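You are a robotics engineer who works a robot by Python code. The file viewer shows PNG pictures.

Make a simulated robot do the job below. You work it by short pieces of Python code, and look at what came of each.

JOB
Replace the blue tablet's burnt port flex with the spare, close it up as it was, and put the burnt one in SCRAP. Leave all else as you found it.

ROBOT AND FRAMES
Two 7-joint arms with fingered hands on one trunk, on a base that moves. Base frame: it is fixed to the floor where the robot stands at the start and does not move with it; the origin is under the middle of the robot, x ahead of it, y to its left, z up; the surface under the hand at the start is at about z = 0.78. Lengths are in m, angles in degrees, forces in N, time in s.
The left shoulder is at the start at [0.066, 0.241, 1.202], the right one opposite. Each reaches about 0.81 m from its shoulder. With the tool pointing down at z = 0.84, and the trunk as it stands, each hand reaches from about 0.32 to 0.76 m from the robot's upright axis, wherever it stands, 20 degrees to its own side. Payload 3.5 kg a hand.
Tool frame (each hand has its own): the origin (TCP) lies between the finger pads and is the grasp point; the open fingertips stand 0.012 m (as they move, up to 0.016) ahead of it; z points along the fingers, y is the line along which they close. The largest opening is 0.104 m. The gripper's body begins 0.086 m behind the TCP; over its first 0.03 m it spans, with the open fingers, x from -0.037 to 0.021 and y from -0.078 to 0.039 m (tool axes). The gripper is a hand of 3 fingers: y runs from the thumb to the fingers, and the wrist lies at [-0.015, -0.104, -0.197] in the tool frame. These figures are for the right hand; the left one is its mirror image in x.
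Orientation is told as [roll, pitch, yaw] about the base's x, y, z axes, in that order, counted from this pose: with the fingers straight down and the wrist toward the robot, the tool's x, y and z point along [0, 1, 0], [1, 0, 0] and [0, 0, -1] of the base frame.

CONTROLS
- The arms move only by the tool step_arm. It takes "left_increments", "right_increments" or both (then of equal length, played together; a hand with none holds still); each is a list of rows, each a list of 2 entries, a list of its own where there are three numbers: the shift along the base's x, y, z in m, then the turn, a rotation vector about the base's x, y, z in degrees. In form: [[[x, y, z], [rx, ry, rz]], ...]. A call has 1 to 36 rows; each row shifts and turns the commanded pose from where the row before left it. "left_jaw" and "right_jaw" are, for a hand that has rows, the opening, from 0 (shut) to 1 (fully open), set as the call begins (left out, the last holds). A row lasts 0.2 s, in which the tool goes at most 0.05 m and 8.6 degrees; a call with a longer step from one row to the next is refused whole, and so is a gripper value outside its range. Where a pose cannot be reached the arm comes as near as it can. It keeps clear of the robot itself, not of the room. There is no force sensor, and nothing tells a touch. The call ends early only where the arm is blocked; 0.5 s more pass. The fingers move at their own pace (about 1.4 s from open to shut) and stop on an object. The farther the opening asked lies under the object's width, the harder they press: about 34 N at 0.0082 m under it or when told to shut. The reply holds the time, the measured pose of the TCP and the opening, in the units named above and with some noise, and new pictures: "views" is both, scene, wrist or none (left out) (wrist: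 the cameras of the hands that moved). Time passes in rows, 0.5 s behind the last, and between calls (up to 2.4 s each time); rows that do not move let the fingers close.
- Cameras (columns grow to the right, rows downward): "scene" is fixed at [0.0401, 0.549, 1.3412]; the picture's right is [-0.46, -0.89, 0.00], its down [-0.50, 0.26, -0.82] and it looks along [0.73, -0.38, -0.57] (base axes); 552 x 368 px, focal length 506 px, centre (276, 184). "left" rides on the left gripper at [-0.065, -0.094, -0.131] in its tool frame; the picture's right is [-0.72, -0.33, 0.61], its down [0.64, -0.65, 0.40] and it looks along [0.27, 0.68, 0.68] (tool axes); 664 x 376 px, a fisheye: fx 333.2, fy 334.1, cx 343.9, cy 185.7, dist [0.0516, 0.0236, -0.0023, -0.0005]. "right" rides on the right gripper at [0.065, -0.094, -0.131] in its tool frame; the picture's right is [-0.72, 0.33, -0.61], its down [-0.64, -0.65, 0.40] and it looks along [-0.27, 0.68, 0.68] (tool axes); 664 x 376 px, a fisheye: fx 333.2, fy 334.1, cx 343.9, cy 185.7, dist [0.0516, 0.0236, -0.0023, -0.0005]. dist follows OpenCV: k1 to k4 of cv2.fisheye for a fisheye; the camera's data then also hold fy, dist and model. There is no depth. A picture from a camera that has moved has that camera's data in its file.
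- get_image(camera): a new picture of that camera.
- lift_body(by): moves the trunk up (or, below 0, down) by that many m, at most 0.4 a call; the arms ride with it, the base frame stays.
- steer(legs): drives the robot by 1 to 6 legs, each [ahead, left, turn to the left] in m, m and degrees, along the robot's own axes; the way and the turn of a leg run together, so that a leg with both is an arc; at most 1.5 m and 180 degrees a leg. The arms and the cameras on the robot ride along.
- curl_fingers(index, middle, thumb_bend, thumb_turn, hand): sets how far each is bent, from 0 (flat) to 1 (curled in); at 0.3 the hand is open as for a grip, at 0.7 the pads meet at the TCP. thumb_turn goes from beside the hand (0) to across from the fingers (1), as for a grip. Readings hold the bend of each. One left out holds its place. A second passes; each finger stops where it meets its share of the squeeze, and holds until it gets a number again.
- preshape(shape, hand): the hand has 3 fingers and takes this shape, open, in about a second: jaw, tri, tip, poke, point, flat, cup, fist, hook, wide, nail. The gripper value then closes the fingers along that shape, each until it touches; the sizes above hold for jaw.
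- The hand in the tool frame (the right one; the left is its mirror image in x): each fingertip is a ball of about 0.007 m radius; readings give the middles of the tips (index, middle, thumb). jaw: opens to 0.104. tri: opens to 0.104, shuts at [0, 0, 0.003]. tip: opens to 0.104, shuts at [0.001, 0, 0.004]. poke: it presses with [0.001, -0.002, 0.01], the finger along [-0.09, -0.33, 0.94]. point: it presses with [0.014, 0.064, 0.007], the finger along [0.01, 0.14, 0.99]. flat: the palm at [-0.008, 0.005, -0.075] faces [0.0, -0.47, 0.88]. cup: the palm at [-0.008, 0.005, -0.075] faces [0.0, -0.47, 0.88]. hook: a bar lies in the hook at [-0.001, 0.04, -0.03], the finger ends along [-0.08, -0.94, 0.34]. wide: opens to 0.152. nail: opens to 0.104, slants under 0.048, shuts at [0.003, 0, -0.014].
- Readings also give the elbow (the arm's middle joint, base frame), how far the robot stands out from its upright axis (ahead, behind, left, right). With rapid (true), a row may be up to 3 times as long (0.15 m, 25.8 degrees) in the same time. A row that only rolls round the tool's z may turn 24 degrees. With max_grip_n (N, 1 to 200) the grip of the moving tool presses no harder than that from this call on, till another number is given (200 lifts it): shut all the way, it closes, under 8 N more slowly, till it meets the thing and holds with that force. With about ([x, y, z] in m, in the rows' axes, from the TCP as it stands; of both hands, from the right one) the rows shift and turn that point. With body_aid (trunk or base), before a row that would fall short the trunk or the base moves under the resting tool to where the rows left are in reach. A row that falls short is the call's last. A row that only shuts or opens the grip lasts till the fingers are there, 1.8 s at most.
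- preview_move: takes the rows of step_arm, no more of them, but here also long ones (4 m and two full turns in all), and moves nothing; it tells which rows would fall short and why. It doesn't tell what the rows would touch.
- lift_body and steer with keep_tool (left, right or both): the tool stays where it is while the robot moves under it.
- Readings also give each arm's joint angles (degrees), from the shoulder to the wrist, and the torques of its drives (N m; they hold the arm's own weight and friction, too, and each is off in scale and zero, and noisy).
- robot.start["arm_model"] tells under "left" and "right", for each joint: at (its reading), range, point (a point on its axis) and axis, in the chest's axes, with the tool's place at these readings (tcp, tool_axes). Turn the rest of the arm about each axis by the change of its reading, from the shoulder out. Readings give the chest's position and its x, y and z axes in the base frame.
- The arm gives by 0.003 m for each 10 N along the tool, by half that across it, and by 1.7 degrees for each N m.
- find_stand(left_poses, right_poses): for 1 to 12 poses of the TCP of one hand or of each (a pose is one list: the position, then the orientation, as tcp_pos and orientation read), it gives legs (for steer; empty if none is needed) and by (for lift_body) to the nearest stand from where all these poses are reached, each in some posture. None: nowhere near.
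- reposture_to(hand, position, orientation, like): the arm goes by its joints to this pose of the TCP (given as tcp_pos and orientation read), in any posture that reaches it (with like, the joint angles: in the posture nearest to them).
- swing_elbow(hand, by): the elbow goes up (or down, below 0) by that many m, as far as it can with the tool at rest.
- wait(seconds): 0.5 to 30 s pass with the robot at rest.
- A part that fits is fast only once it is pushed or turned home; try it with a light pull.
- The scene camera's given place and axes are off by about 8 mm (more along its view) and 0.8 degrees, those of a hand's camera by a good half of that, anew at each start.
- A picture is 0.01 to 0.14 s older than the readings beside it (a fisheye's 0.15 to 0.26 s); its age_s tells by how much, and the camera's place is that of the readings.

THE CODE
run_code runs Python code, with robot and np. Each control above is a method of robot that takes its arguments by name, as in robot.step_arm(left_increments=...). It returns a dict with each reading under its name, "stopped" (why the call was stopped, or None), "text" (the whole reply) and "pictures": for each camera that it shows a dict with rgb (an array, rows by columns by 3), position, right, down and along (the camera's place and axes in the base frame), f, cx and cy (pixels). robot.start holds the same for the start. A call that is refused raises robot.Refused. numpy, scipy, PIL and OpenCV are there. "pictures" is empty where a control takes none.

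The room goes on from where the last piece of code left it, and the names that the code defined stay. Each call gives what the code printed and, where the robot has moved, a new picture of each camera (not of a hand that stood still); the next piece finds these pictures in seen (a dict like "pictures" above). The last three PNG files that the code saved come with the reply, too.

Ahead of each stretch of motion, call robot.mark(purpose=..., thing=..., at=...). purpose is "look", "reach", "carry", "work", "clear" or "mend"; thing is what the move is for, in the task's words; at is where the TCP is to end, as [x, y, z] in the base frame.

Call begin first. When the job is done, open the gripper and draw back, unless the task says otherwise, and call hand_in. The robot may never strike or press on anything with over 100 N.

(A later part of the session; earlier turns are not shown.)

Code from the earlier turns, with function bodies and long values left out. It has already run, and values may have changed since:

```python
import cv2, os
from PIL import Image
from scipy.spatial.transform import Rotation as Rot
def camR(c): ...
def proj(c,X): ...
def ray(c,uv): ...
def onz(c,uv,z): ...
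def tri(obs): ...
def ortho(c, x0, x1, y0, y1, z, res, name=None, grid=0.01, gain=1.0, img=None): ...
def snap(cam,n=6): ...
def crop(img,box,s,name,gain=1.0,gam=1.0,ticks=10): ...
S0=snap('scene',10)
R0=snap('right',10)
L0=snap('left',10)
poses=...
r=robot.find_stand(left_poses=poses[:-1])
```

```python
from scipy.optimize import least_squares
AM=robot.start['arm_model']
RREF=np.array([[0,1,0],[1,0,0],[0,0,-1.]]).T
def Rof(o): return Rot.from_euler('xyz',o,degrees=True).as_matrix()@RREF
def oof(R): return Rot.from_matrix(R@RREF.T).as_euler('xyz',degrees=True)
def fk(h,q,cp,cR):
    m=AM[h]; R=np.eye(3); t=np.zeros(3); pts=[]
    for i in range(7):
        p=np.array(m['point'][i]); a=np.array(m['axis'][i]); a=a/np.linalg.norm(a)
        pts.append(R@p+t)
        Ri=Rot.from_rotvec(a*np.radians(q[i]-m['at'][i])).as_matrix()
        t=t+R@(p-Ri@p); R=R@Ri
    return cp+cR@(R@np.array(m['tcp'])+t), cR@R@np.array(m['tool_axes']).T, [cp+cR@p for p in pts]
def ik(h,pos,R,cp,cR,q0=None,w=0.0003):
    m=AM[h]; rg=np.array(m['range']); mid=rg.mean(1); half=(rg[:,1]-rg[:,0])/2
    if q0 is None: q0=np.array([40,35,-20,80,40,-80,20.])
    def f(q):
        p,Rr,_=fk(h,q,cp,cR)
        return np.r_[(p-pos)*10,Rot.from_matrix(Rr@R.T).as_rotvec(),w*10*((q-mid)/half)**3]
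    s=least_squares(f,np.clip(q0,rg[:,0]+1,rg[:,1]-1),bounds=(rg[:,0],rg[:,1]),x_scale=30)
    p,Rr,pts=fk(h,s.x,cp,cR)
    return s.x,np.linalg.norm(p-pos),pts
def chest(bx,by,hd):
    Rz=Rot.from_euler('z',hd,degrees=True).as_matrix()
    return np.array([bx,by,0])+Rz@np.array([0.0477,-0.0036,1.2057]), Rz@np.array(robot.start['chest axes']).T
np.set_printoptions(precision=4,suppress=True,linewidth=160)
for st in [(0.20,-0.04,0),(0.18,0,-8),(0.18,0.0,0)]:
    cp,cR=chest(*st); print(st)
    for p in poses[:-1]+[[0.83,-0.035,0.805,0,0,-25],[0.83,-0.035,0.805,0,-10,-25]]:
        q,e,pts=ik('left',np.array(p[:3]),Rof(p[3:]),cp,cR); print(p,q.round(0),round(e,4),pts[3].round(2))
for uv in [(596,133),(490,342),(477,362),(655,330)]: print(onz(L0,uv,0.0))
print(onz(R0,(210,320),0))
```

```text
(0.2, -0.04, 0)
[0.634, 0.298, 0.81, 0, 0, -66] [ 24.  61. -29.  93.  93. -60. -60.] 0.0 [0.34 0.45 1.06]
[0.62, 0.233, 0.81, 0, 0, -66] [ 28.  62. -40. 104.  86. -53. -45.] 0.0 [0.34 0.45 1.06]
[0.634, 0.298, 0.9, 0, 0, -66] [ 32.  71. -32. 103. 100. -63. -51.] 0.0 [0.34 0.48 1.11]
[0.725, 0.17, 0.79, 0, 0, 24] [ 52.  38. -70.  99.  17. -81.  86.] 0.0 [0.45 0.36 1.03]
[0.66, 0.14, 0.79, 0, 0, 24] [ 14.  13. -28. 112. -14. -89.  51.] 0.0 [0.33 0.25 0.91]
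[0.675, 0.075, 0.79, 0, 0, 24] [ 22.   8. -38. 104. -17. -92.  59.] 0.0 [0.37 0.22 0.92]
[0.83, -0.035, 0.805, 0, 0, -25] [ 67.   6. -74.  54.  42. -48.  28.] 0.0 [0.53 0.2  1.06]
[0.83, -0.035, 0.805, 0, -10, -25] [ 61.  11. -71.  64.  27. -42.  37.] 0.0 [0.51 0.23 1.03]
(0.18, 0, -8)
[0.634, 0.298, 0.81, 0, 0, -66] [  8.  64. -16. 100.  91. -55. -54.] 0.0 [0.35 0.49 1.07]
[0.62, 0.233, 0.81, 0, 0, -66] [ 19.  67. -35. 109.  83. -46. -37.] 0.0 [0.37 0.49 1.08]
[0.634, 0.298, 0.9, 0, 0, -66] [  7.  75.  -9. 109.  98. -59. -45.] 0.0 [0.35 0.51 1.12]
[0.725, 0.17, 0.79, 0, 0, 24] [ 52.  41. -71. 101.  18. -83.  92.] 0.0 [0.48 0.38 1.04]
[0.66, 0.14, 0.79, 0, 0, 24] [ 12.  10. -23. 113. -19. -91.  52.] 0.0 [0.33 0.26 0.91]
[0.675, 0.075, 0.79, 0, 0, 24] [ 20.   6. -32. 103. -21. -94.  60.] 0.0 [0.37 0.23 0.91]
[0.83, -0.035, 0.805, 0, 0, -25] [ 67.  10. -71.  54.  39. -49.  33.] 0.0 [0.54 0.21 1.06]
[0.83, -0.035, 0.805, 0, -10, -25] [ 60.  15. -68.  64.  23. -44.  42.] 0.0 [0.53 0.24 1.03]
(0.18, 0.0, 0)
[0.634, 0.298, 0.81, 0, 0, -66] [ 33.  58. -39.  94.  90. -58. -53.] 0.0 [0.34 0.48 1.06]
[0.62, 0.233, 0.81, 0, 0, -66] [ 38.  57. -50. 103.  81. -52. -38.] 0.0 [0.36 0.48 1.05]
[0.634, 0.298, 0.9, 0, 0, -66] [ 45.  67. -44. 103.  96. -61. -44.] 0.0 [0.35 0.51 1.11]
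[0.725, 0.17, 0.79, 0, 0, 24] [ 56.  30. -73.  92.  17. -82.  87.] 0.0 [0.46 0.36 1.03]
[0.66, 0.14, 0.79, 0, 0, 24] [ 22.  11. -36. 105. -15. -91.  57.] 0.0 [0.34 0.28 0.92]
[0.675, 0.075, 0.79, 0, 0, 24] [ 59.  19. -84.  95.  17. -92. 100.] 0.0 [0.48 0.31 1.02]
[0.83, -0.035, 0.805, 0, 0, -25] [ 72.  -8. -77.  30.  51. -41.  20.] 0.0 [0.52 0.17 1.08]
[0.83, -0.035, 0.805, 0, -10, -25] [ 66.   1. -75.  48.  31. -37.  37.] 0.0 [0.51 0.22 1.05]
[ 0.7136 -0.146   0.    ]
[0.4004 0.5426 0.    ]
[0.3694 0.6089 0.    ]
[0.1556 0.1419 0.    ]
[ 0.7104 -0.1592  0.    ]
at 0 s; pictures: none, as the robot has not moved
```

```python
robot.mark(purpose="reach",thing="gold connector cover of the blue tablet",at=[0.538,0.340,0.935])
r=robot.steer(legs=[[0.20,-0.043,0.0]])
print(r['text'])
LAST=r
```

```text
time: 1.9
left_tcp_pos: [0.5385, 0.3401, 0.9352]
left_orientation: [-0.1, 0.0, 0.0]
left_gripper_width: 0.1036
left_shape: jaw
left_bend: [0.3, 0.3, 0.3, 0.97]
left_fingertips: [[-0.0063, 0.0576, 0.0024], [0.0111, 0.0591, 0.004], [0.0002, -0.0589, 0.0017]]
left_joint angles: [-20.5, 43.6, 34.7, 142.8, 49.5, -84.0, 17.5]
left_joint torques: [1.06, 7.47, 4.31, 2.29, -0.04, 0.76, 0.05]
left_elbow: [0.1913, 0.4187, 1.0078]
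right_tcp_pos: [0.7456, -0.0252, 1.0308]
right_orientation: [0.0, 0.1, -0.1]
right_gripper_width: 0.1036
right_shape: jaw
right_bend: [0.3, 0.3, 0.3, 0.97]
right_fingertips: [[0.0049, 0.058, 0.003], [-0.011, 0.0592, 0.0048], [-0.0005, -0.0586, 0.0019]]
right_joint angles: [97.2, 10.3, -85.1, 91.2, 53.4, -88.5, 79.8]
right_joint torques: [18.72, -0.43, 5.14, -0.79, -0.43, 0.23, 0.04]
right_elbow: [0.5689, -0.3136, 1.2034]
trunk travel left (down, up): [-0.299, 0.455]
robot x, y, heading: [0.1994, -0.0455, -0.1]
stands out: [0.621, 0.24, 0.534, 0.323]
chest position: [0.2464, -0.0438, 1.2046]
chest axes: [[0.9917, 0.0, -0.1288], [0.0001, 1.0, 0.0001], [0.1288, -0.0001, 0.9917]]
at 2 s; pictures: scene, right, left
```

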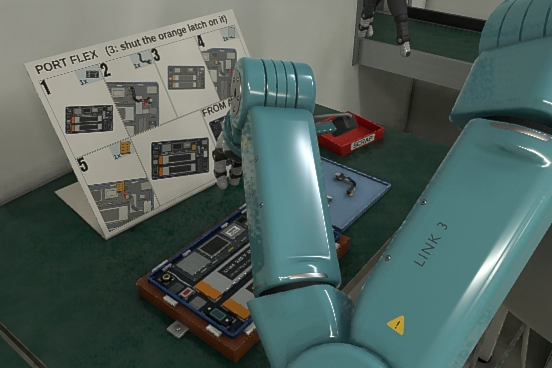

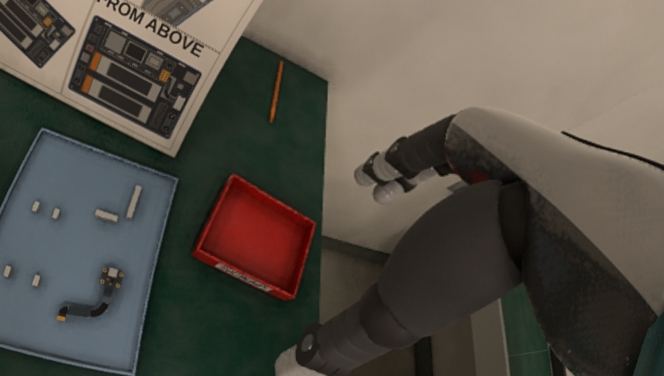

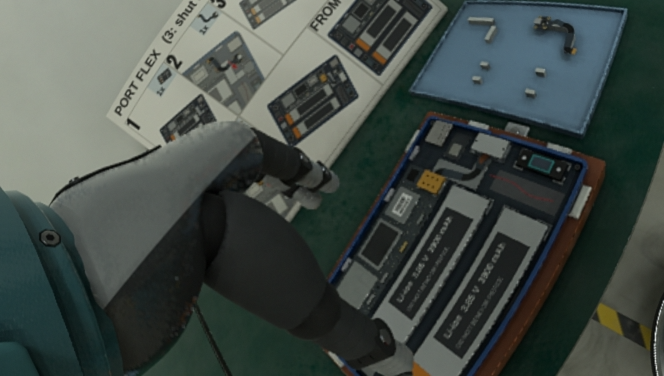

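```python
S1=snap('scene',8); R1=snap('right',8); L1=snap('left',8)
print(L1['position'],seen['left']['position'],LAST['left_tcp_pos'])
print(L1['along'],seen['left']['along'])
print(np.std([x['rgb'].astype(float) for x in L1['all']],0).mean())
print([x['age_s'] for x in L1['all']])
crop(L1['rgb'],(400,110,530,220),9,'a.png',gain=1.6)
crop(L1['rgb'],(455,5,595,110),8,'b.png',gain=1.5)
crop(R1['rgb'],(0,175,150,330),7,'c.png',gain=1.5)
```

```text
[0.4429 0.2742 1.0671] [0.4429 0.2742 1.0671] [0.5385, 0.3401, 0.9352]
[ 0.6841  0.2673 -0.6786] [ 0.6841  0.2673 -0.6786]
2.470264110137364
[0.215, 0.215, 0.215, 0.215, 0.215, 0.215, 0.215, 0.215]
at 2 s; pictures: a.png, b.png, c.png
```

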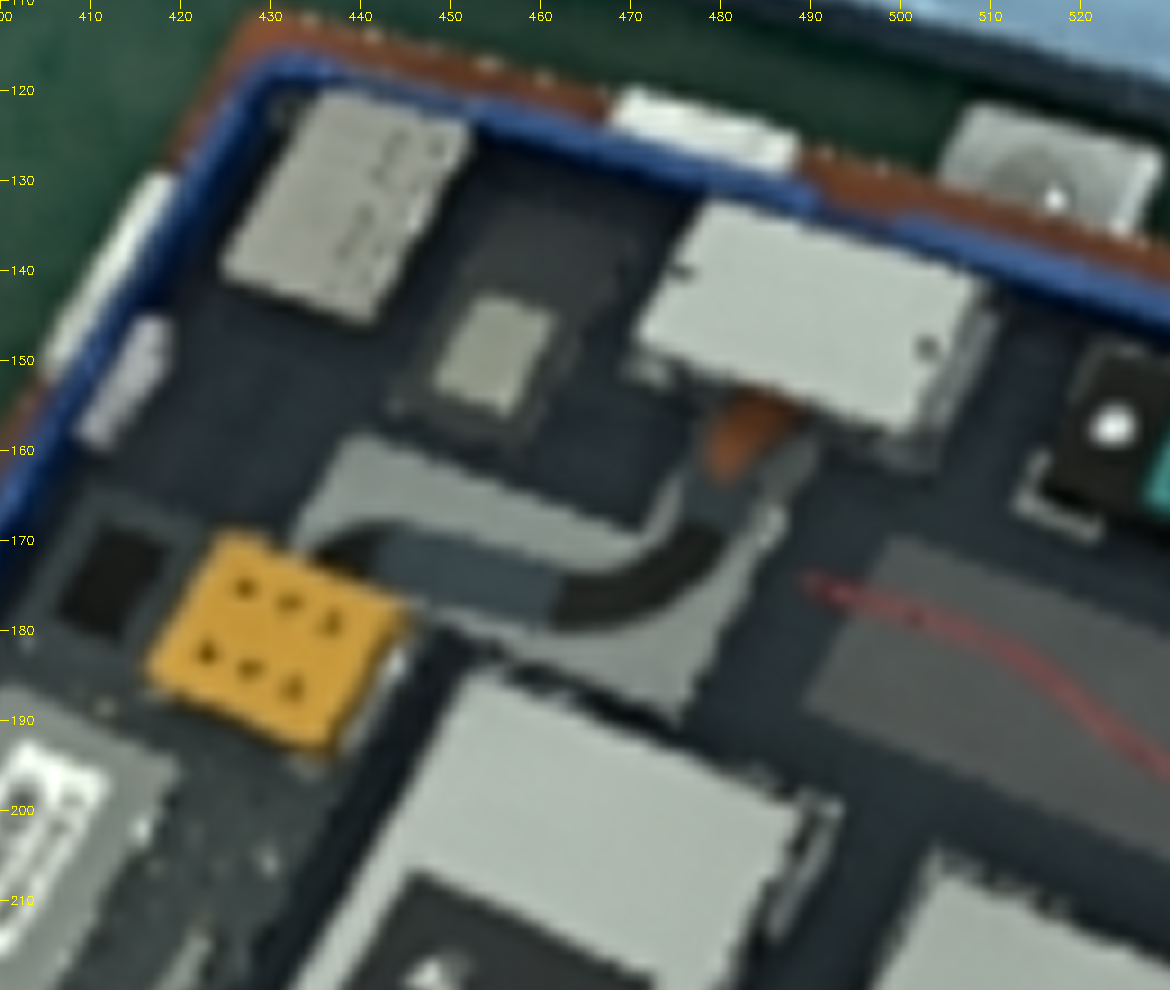

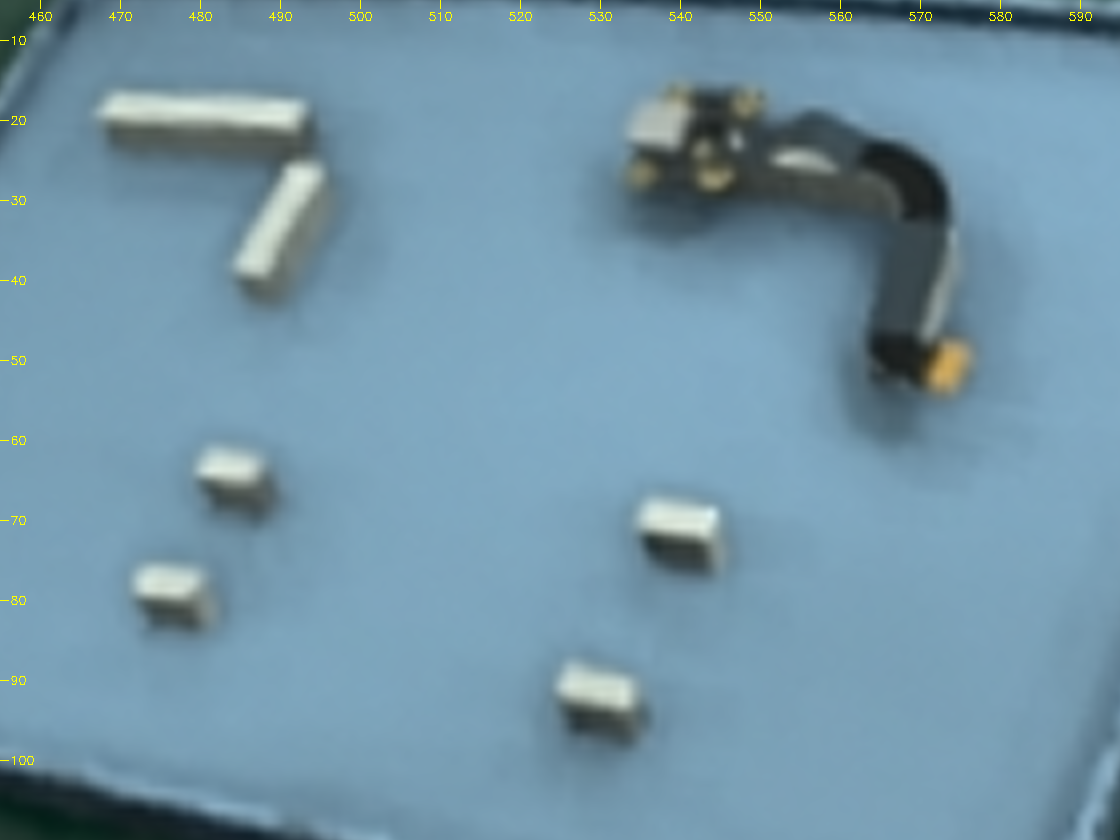

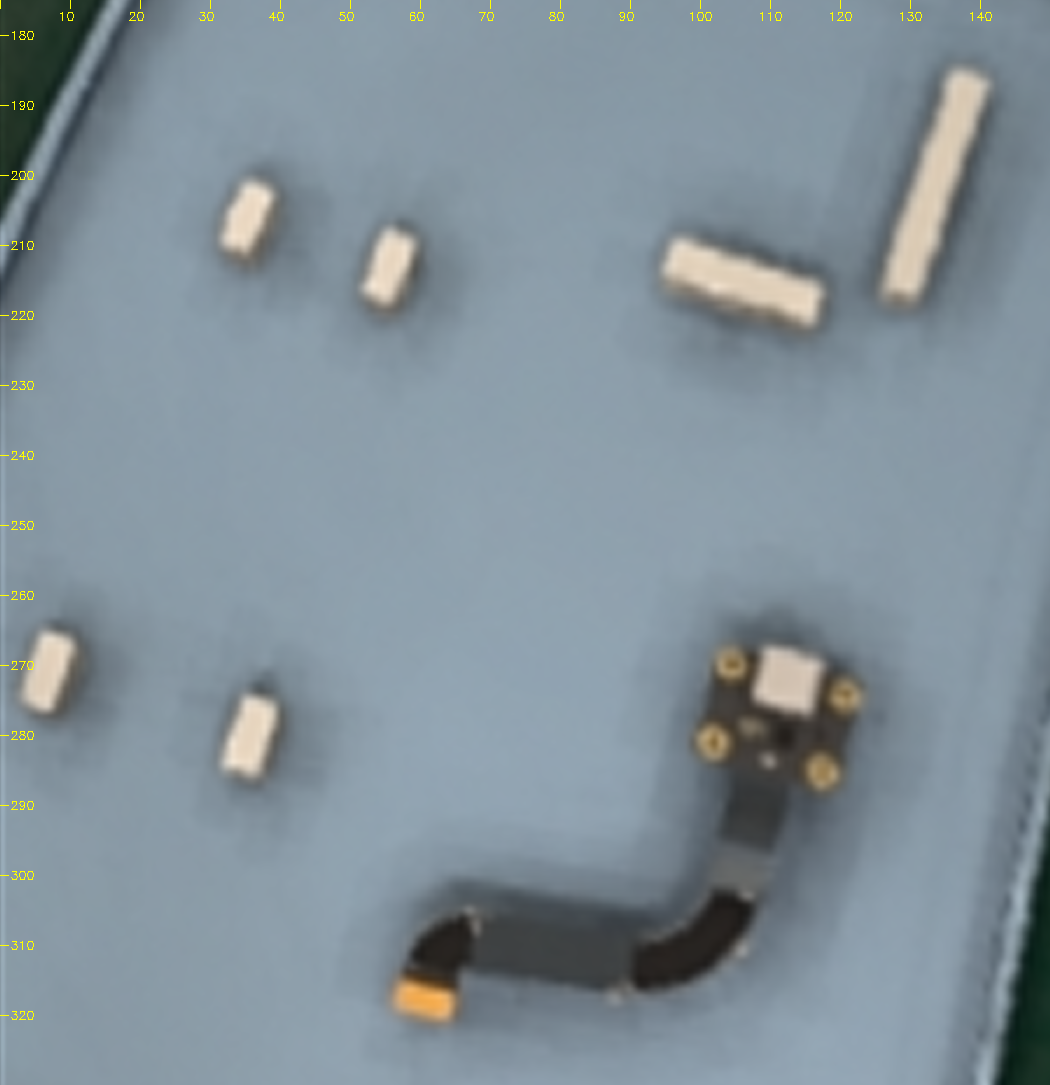

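```python
A24=np.radians(24); V=np.array([np.cos(A24),np.sin(A24),0]); U=np.array([np.sin(A24),-np.cos(A24),0]); Z=np.array([0,0,1.])
def pose(h,r=None):
    r=r or LAST
    return np.array(r[h+'_tcp_pos']),Rof(r[h+'_orientation'])
CMD={h:pose(h) for h in ['left','right']}
def ease(n):
    t=np.arange(n+1)/n
    return t if n<4 else 0.5*t+0.5*(0.5-0.5*np.cos(np.pi*t))
def rows_to(p0,R0_,p1,R1_,n,arc=0.0):
    s=ease(n); rv=Rot.from_matrix(R1_@R0_.T).as_rotvec(degrees=True)
    Ps=[p0+(p1-p0)*a+Z*arc*np.sin(np.pi*a) for a in s]
    return [[(Ps[i+1]-Ps[i]).tolist(),(rv*(s[i+1]-s[i])).tolist()] for i in range(n)]
def brief(r,hs=('left',)):
    print('t',r['time'],'stopped',r['stopped'])
    for h in hs:
        print(h,r[h+'_tcp_pos'],r[h+'_orientation'],'w',r[h+'_gripper_width'],'bend',r[h+'_bend'],'tips',r[h+'_fingertips'])
        print('  q',r[h+'_joint angles'],'tau',r[h+'_joint torques'],'elbow',r[h+'_elbow'])
    print('  chest',r['chest position'],'base',r['robot x, y, heading'])
pl=np.array([0.590,0.318,0.890]); Rl=Rof([0,0,-36])
pr=np.array([0.60,-0.21,0.98]); Rr=Rof([0,0,30])
rl=rows_to(*CMD['left'],pl,Rl,8); rr=rows_to(*CMD['right'],pr,Rr,8)
print(robot.preview_move(left_increments=rl,right_increments=rr)['text'])
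robot.mark(purpose="reach",thing="gold connector cover of the blue tablet",at=[0.634,0.298,0.81])
r=robot.preshape(shape='nail',hand='left'); brief(r)
r=robot.step_arm(left_increments=rl,right_increments=rr,left_jaw=0.30); LAST=r; brief(r,('left','right'))
CMD['left']=(pl,Rl); CMD['right']=(pr,Rr)
```

```text
every row is in reach
left fingertips at the last pose, as now bent (base frame): [[0.633, 0.279, 0.886], [0.644, 0.292, 0.885], [0.542, 0.352, 0.887]]
right fingertips at the last pose, as now bent (base frame): [[0.647, -0.176, 0.976], [0.656, -0.19, 0.975], [0.548, -0.24, 0.977]]
t 2.8 stopped None
left [0.5386, 0.3401, 0.9353] [-0.1, 0.0, 0.0] w 0.1032 bend [0.31, 0.9, 0.3, 0.97] tips [[-0.0007, 0.0587, 0.003], [0.0088, -0.0023, -0.0424], [0.0002, -0.0589, 0.0017]]
  q [-20.5, 43.5, 34.7, 142.8, 49.5, -84.1, 17.5] tau [1.1, 7.38, 4.3, 2.2, -0.06, 0.78, 0.01] elbow [0.1897, 0.4183, 1.0106]
  chest [0.2465, -0.0438, 1.2046] base [0.1999, -0.0456, -0.1]
t 5.0 stopped None
left [0.5903, 0.3172, 0.889] [0.0, 0.1, -36.1] w 0.0307 bend [0.7, 0.93, 0.5, 1.0] tips [[-0.0021, 0.0235, -0.0138], [0.0094, -0.0036, -0.0471], [-0.0013, -0.0238, -0.015]]
  q [-8.9, 54.6, 16.2, 121.1, 70.9, -69.2, -19.9] tau [2.47, 8.86, 5.74, 2.87, 0.21, 0.77, 0.06] elbow [0.247, 0.4467, 1.0315]
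right [0.598, -0.2102, 0.9792] [-0.1, 0.1, 30.3] w 0.1036 bend [0.3, 0.3, 0.3, 0.97] tips [[0.0049, 0.058, 0.003], [-0.011, 0.0592, 0.0048], [-0.0005, -0.0586, 0.0019]]
  q [89.2, 63.5, -87.5, 140.5, 55.2, -65.5, 53.1] tau [11.18, 0.6, 4.54, -0.39, -0.23, 0.62, 0.04] elbow [0.4256, -0.5406, 1.1786]
  chest [0.2464, -0.0436, 1.2048] base [0.1999, -0.0455, -0.1]
at 5 s; pictures: scene, right, left
```

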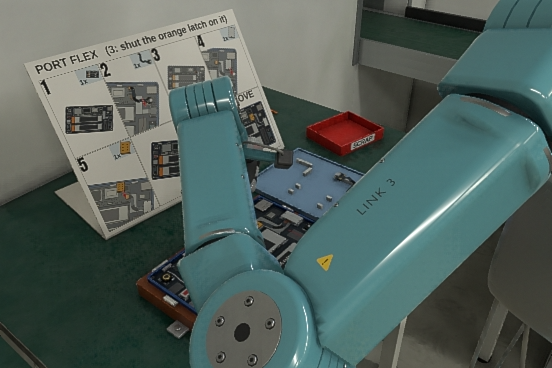

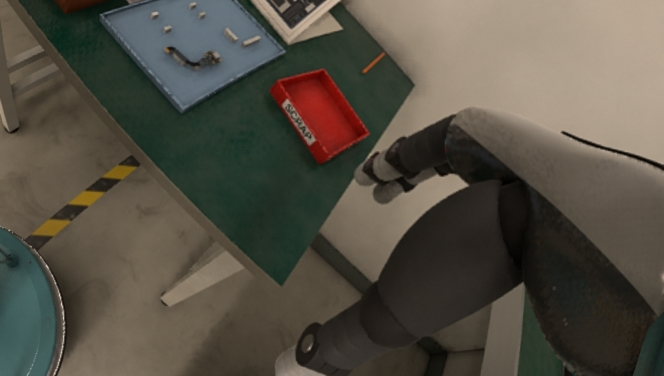

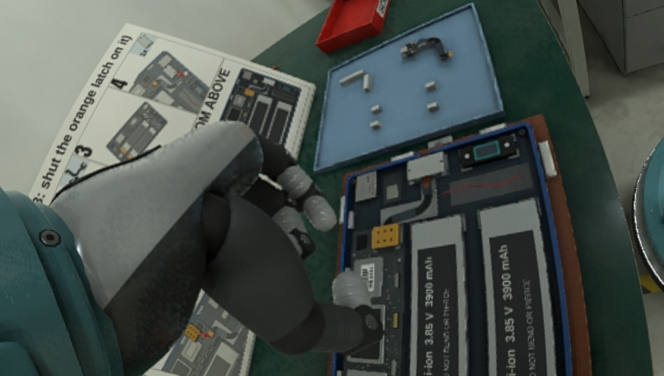

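```python
R2=snap('right',8); L2=snap('left',8); RD2=LAST
crop(L2['rgb'],(260,150,400,330),6,'a.png',gain=1.8)
crop(L2['rgb'],(350,140,470,260),9,'b.png',gain=1.8)
crop(L2['rgb'],(330,25,470,140),8,'c.png',gain=1.5)
p,Rr_=pose('left')
for t in LAST['left_fingertips']: print(proj(L2,p+Rr_@np.array(t)))
```

```text
[[324.9969 205.082 ]]
[[273.7214 237.2076]]
[[352.9399 278.8379]]
at 5 s; pictures: a.png, b.png, c.png
```

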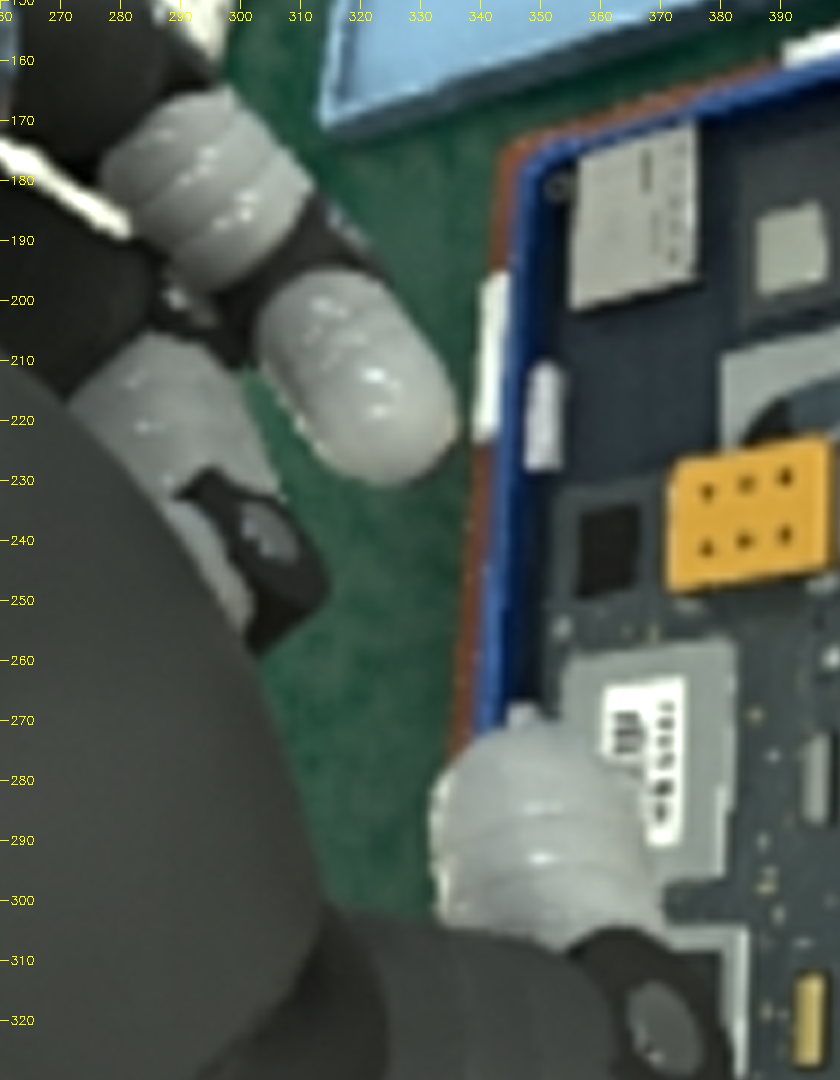

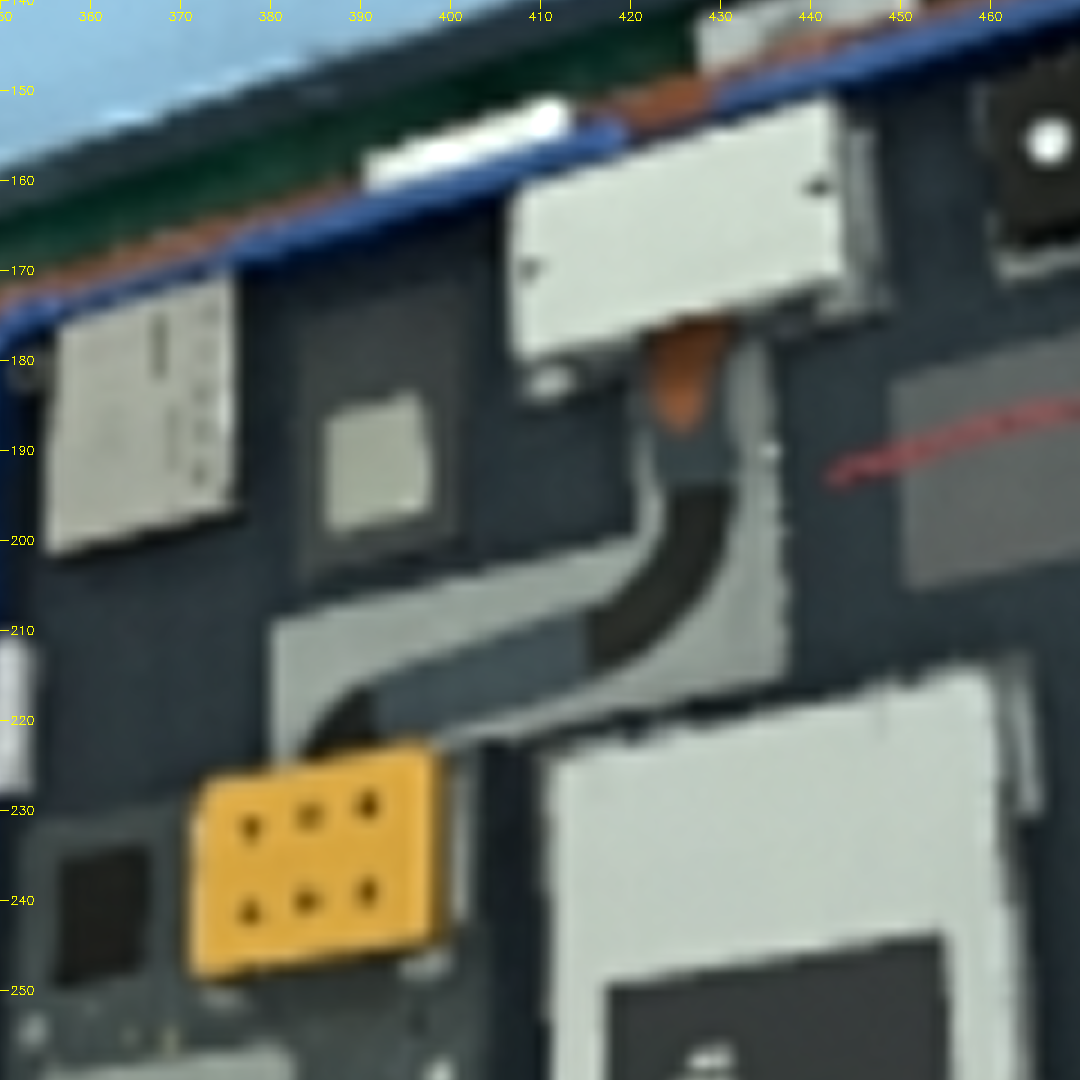

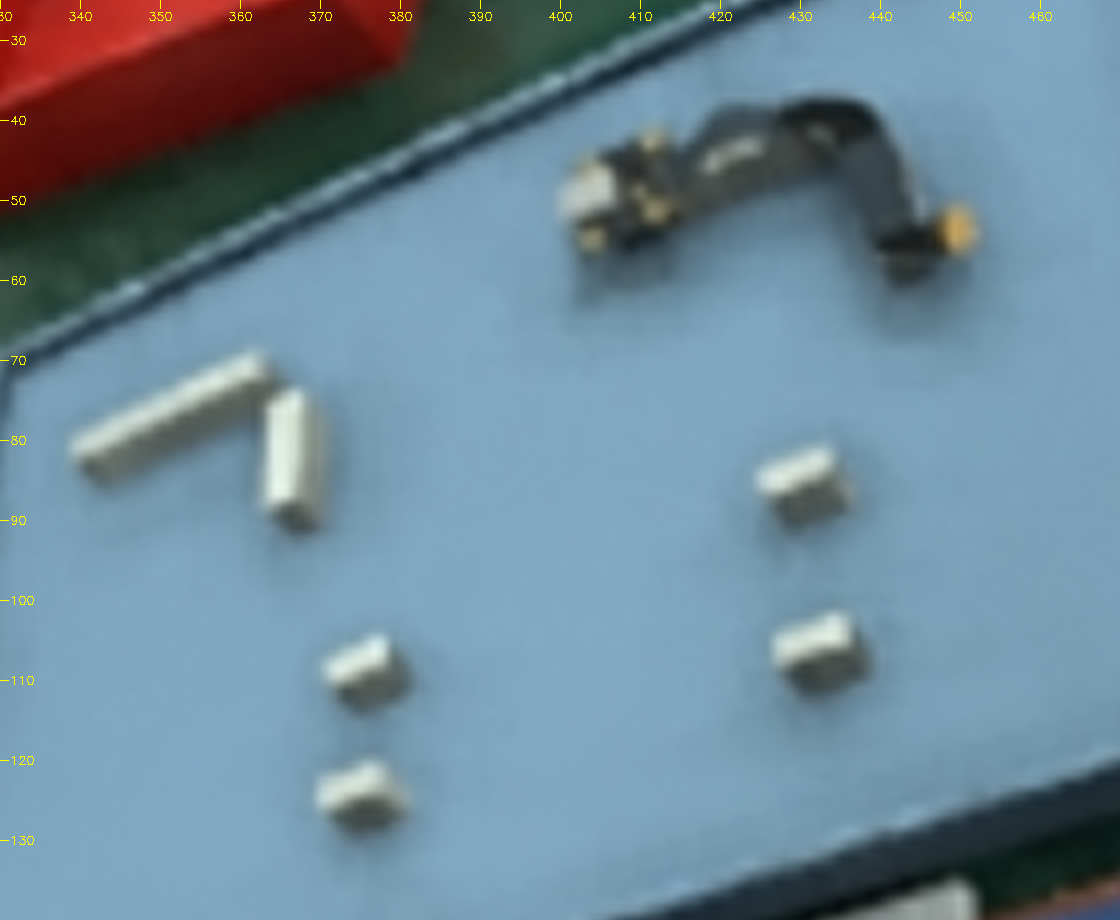

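```python
crop(L0['rgb'],(360,0,480,80),10,'a.png',gain=1.6)
crop(R2['rgb'],(130,0,280,85),8,'b.png',gain=1.5)
crop(R0['rgb'],(60,105,205,195),8,'c.png',gain=1.5)
```

```text
at 5 s; pictures: a.png, b.png, c.png
```

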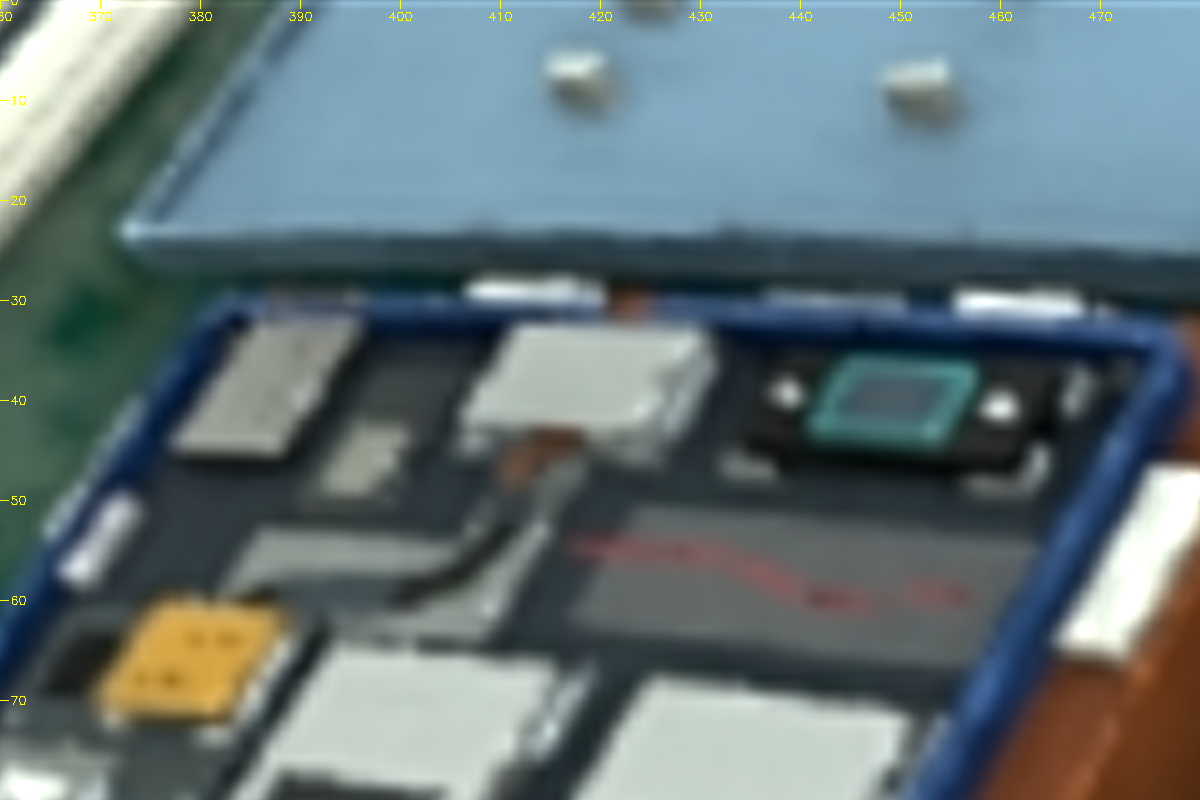

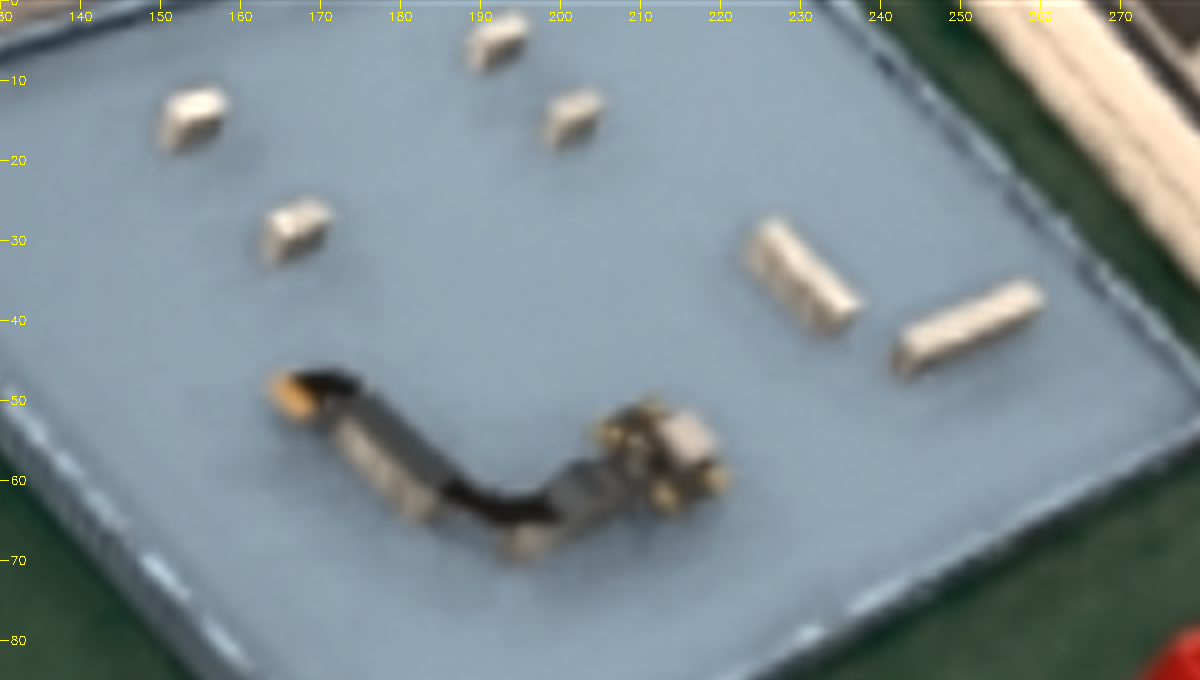

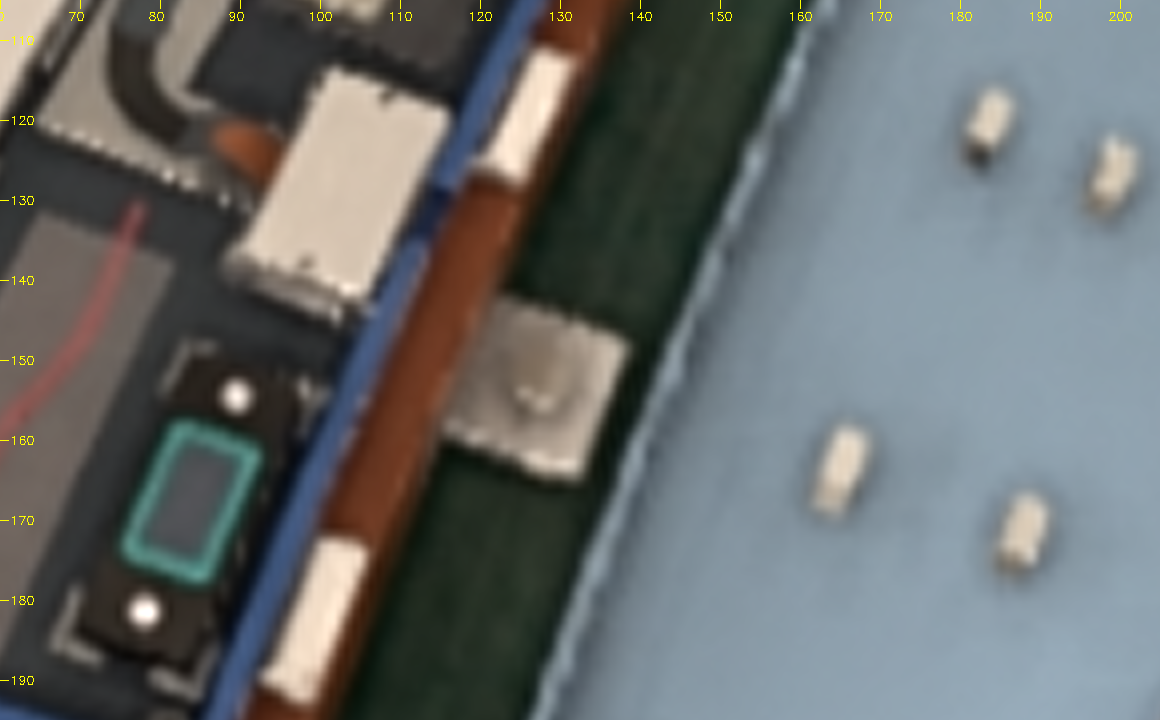

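```python
VIEWS={'L0':('left',L0),'L1':('left',L1),'L2':('left',L2),'R0':('right',R0),'R1':('right',R1),'R2':('right',R2)}
OBS={
'L0':dict(s1=(438.6,39.3),s2=(459.9,40.7),ra=(417.6,6.6),rc=(451.8,7.4)),
'L1':dict(gA=(427.2,175.2),gC=(436.9,179.1),gD=(423,182.6),gF=(432.4,186.6),s1=(523.7,157.3),b1=(475.7,140.2),b2=(503,148.5),ra=(476,77.7),rb=(483.7,63),rc=(529.5,90.2),rd=(539.6,69.5),tongue=(573.4,51),port=(537.3,20.3)),
'L2':dict(gA=(378,232),gC=(391,229.5),gD=(377.8,241.5),gF=(391,239.2),s1=(466.5,155.6),b1=(408.8,169.7),b2=(441,160.8),ra=(374.3,123.2),rb=(374.6,107.5),rc=(431.5,104.5),rd=(429.6,83.6),tongue=(449.7,53.6),port=(403.6,48.7)),
'R0':dict(gA=(79.2,82.7),gC=(74.3,90.2),gD=(72.7,80.2),gF=(67.9,87.9),s1=(89.6,154.5),s2=(78.1,181.3),b1=(108.4,117),b2=(98.4,137.7),ra=(183.7,119.8),rb=(199.3,126),rc=(165.6,162.6),rd=(188.2,170.8),tongue=(208.3,199),port=(244.2,170.5)),
'R1':dict(ra=(35.4,206),rb=(55.6,213),rc=(7,270.8),rd=(35.8,280),tongue=(60.7,317.8),port=(112.5,272.2)),
'R2':dict(ra=(192.5,4.3),rb=(202,13.4),rc=(154.4,13.4),rd=(167.3,27.3),tongue=(166.7,49.3),port=(215.7,54.7))}
def adj(c,d):
    # d: rotvec(3, rad) and shift(3) in the camera's own axes
    R=camR(c).T; c2={k:v for k,v in c.items() if k not in('all','reads')}
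    c2['position']=np.array(c['position'])+R@d[3:]
    R2_=R@Rot.from_rotvec(d[:3]).as_matrix()
    c2['right'],c2['down'],c2['along']=R2_[:,0],R2_[:,1],R2_[:,2]
    return c2
TOOLOBS=[]   # (view, world point from readings, pixel, sigma)
MOUNT={'left':np.zeros(6),'right':np.zeros(6)}; PTS={}; CAMS={}
def BA(verbose=True):
    names=sorted({n for o in OBS.values() for n in o if sum(n in oo for oo in OBS.values())>1})
    vs=list(OBS)
    X0=[PTS[n] if n in PTS else tri([(VIEWS[v][1],OBS[v][n]) for v in vs if n in OBS[v]])[0] for n in names]
    x0=np.r_[MOUNT['left'],MOUNT['right'],np.zeros(6*len(vs)),np.ravel(X0)]
    def unpack(x):
        m={'left':x[:6],'right':x[6:12]}
        cams={v:adj(adj(VIEWS[v][1],x[12+6*i:18+6*i]),m[VIEWS[v][0]]) for i,v in enumerate(vs)}
        X=dict(zip(names,x[12+6*len(vs):].reshape(-1,3)))
        return m,cams,X
    def f(x):
        m,cams,X=unpack(x); res=[]
        for v in vs:
            ns=[n for n in OBS[v] if n in X]
            res.append(((proj(cams[v],[X[n] for n in ns])-np.array([OBS[v][n] for n in ns]))/0.3).ravel())
        for v,P_,uv,s in TOOLOBS:
            res.append((proj(adj(VIEWS[v][1],m[VIEWS[v][0]]),P_)[0]-uv)/s)
        for h in m: res.append(m[h]/np.r_[[np.radians(0.45)]*3,[0.004]*3])
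        res.append((x[12:12+6*len(vs)].reshape(-1,6)/np.r_[[np.radians(0.07)]*3,[0.0005]*3]).ravel())
        return np.concatenate(res)
    s=least_squares(f,x0,x_scale=0.001,loss='soft_l1',f_scale=2.0)
    m,cams,X=unpack(s.x); MOUNT.update(m); PTS.update(X); CAMS.update(cams)
    cov=np.linalg.inv(s.jac.T@s.jac); sd=np.sqrt(np.diag(cov))
    if verbose:
        print('cost',s.cost)
        for i,h in enumerate(m): print(h,np.degrees(m[h][:3]),m[h][3:]*1000,'sd',np.degrees(sd[6*i:6*i+3]),sd[6*i+3:6*i+6]*1000)
        for i,v in enumerate(vs):
            ns=[n for n in OBS[v] if n in X]; e=proj(cams[v],[X[n] for n in ns])-np.array([OBS[v][n] for n in ns])
            print(v,'rms %.2f max %.2f %s'%(np.sqrt((e**2).mean()),np.abs(e).max(),ns[np.abs(e).max(1).argmax()]),np.degrees(s.x[12+6*i:15+6*i]).round(2),(s.x[15+6*i:18+6*i]*1000).round(1))
        for i,n in enumerate(names): print(n,X[n],'uvz',np.round([X[n]@U,X[n]@V,X[n][2]],4),'sd',(sd[12+6*len(vs)+3*i:][:3]*1000).round(1))
        for v,P_,uv,s_ in TOOLOBS: print(v,proj(adj(VIEWS[v][1],m[VIEWS[v][0]]),P_)[0]-uv)
BA()
for t in RD2['left_fingertips']:
    p,Rr_=pose('left',RD2); print(proj(adj(L2,MOUNT['left']),p+Rr_@np.array(t)))
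```

```text
cost 15.512491230586026
left [-0.0059  0.3484 -0.044 ] [-2.8754 -6.0336 -3.8529] sd [0.2155 0.1925 0.1716] [2.3662 2.1189 2.6967]
right [-0.3082  0.2977  0.1574] [-4.1904 -0.193   7.6395] sd [0.18  0.249 0.188] [2.5964 2.128  2.8267]
L0 rms 0.21 max 0.42 rc [-0.01  0.01 -0.01] [ 0.2  0.1 -0. ]
L1 rms 0.11 max 0.28 rc [ 0.   -0.01  0.  ] [-0.2  0.   0.2]
L2 rms 0.08 max 0.18 tongue [0.01 0.01 0.01] [-0.1 -0.2 -0.2]
R0 rms 0.14 max 0.34 ra [-0.04 -0.02 -0.02] [-0.2  0.1  0.2]
R1 rms 0.09 max 0.17 port [0.01 0.01 0.  ] [ 0.1 -0.1 -0. ]
R2 rms 0.18 max 0.37 tongue [0.02 0.02 0.02] [ 0.1 -0.  -0. ]
b1 [0.6351 0.2332 0.8132] uvz [0.0453 0.675  0.8132] sd [1.3 1.3 3.8]
b2 [0.6086 0.2213 0.813 ] uvz [0.0454 0.646  0.813 ] sd [1.2 1.3 3.7]
gA [0.6416 0.2903 0.8127] uvz [-0.0042  0.7042  0.8127] sd [1.4 1.3 3.9]
gC [0.6302 0.2853 0.8131] uvz [-0.0043  0.6917  0.8131] sd [1.4 1.3 3.8]
gD [0.638  0.2977 0.8128] uvz [-0.0125  0.704   0.8128] sd [1.4 1.3 3.9]
gF [0.627  0.2927 0.8129] uvz [-0.0124  0.6918  0.8129] sd [1.4 1.3 3.9]
port [0.7161 0.0735 0.7951] uvz [0.2241 0.6841 0.7951] sd [1.1 1.3 3.8]
ra [0.7159 0.177  0.7918] uvz [0.1295 0.726  0.7918] sd [1.2 1.3 3.8]
rb [0.7247 0.1568 0.7925] uvz [0.1515 0.7258 0.7925] sd [1.2 1.3 3.8]
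rc [0.6521 0.1529 0.7921] uvz [0.1255 0.6579 0.7921] sd [1.2 1.3 3.7]
rd [0.6635 0.1265 0.7921] uvz [0.1543 0.6576 0.7921] sd [1.1 1.3 3.7]
s1 [0.5886 0.2139 0.8121] uvz [0.044  0.6247 0.8121] sd [1.2 1.3 3.7]
s2 [0.5591 0.2008 0.8121] uvz [0.044  0.5924 0.8121] sd [1.3 1.3 3.7]
tongue [0.6515 0.0864 0.7925] uvz [0.1861 0.6303 0.7925] sd [1.1 1.3 3.7]
[[328.6356 215.691 ]]
[[280.1419 249.5102]]
[[356.8796 289.083 ]]
at 5 s; pictures: none, as the robot has not moved
```

```python
def circ(c,P_,r,n=40):
    d=P_-np.array(c['position']); d/=np.linalg.norm(d); a=np.cross(d,[0.3,0.5,0.8]); a/=np.linalg.norm(a); b=np.cross(d,a)
    t=np.linspace(0,2*np.pi,n); return proj(c,P_+r*(np.outer(np.cos(t),a)+np.outer(np.sin(t),b)))
def over(c,box,s,name,lines=(),pts=(),gain=1.7,gam=1.0,ticks=10):
    out=crop(c['rgb'],box,s,None,gain=gain,gam=gam,ticks=ticks); o=np.array(box[:2])
    for L,col in lines: cv2.polylines(out,[np.round((np.array(L)-o)*s*16).astype(np.int32)],False,col,1,cv2.LINE_AA,4)
    for p,col in pts: cv2.drawMarker(out,tuple(np.round((np.array(p)-o)*s).astype(int).tolist()),col,cv2.MARKER_CROSS,9,1)
    if name: Image.fromarray(out).save(name)
    return out
def tipsw(rd,h='left'):
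    p,R=pose(h,rd); return [p+R@np.array(t) for t in rd[h+'_fingertips']]
c=adj(L2,MOUNT['left']); over(c,(290,185,385,315),8,'a.png',[(circ(c,t,0.007),(255,0,0)) for t in tipsw(RD2)])
c=adj(L0,MOUNT['left']); a=over(c,(280,150,360,220),9,None,[(circ(c,t,0.007),(255,0,0)) for t in tipsw(robot.start)])
c=adj(R2,MOUNT['right']); b=over(c,(340,145,420,215),9,None,[(circ(c,t,0.007),(255,0,0)) for t in tipsw(RD2,'right')])
Image.fromarray(np.hstack([a,b])).save('b.png')
c=adj(L1,MOUNT['left']); 
print([proj(adj(L0,MOUNT['left']),t) for t in tipsw(robot.start)],[proj(adj(R2,MOUNT['right']),t) for t in tipsw(RD2,'right')])
crop(L1['rgb'],(280,150,360,220),12,'c.png',gain=1.7)
```

```text
[array([[332.2989, 183.5326]]), array([[314.7391, 199.7451]]), array([[400.8905, 359.6079]])] [array([[362.5146, 173.9237]]), array([[378.8538, 190.2385]]), array([[291.6889, 363.0019]])]
at 5 s; pictures: a.png, b.png, c.png
```

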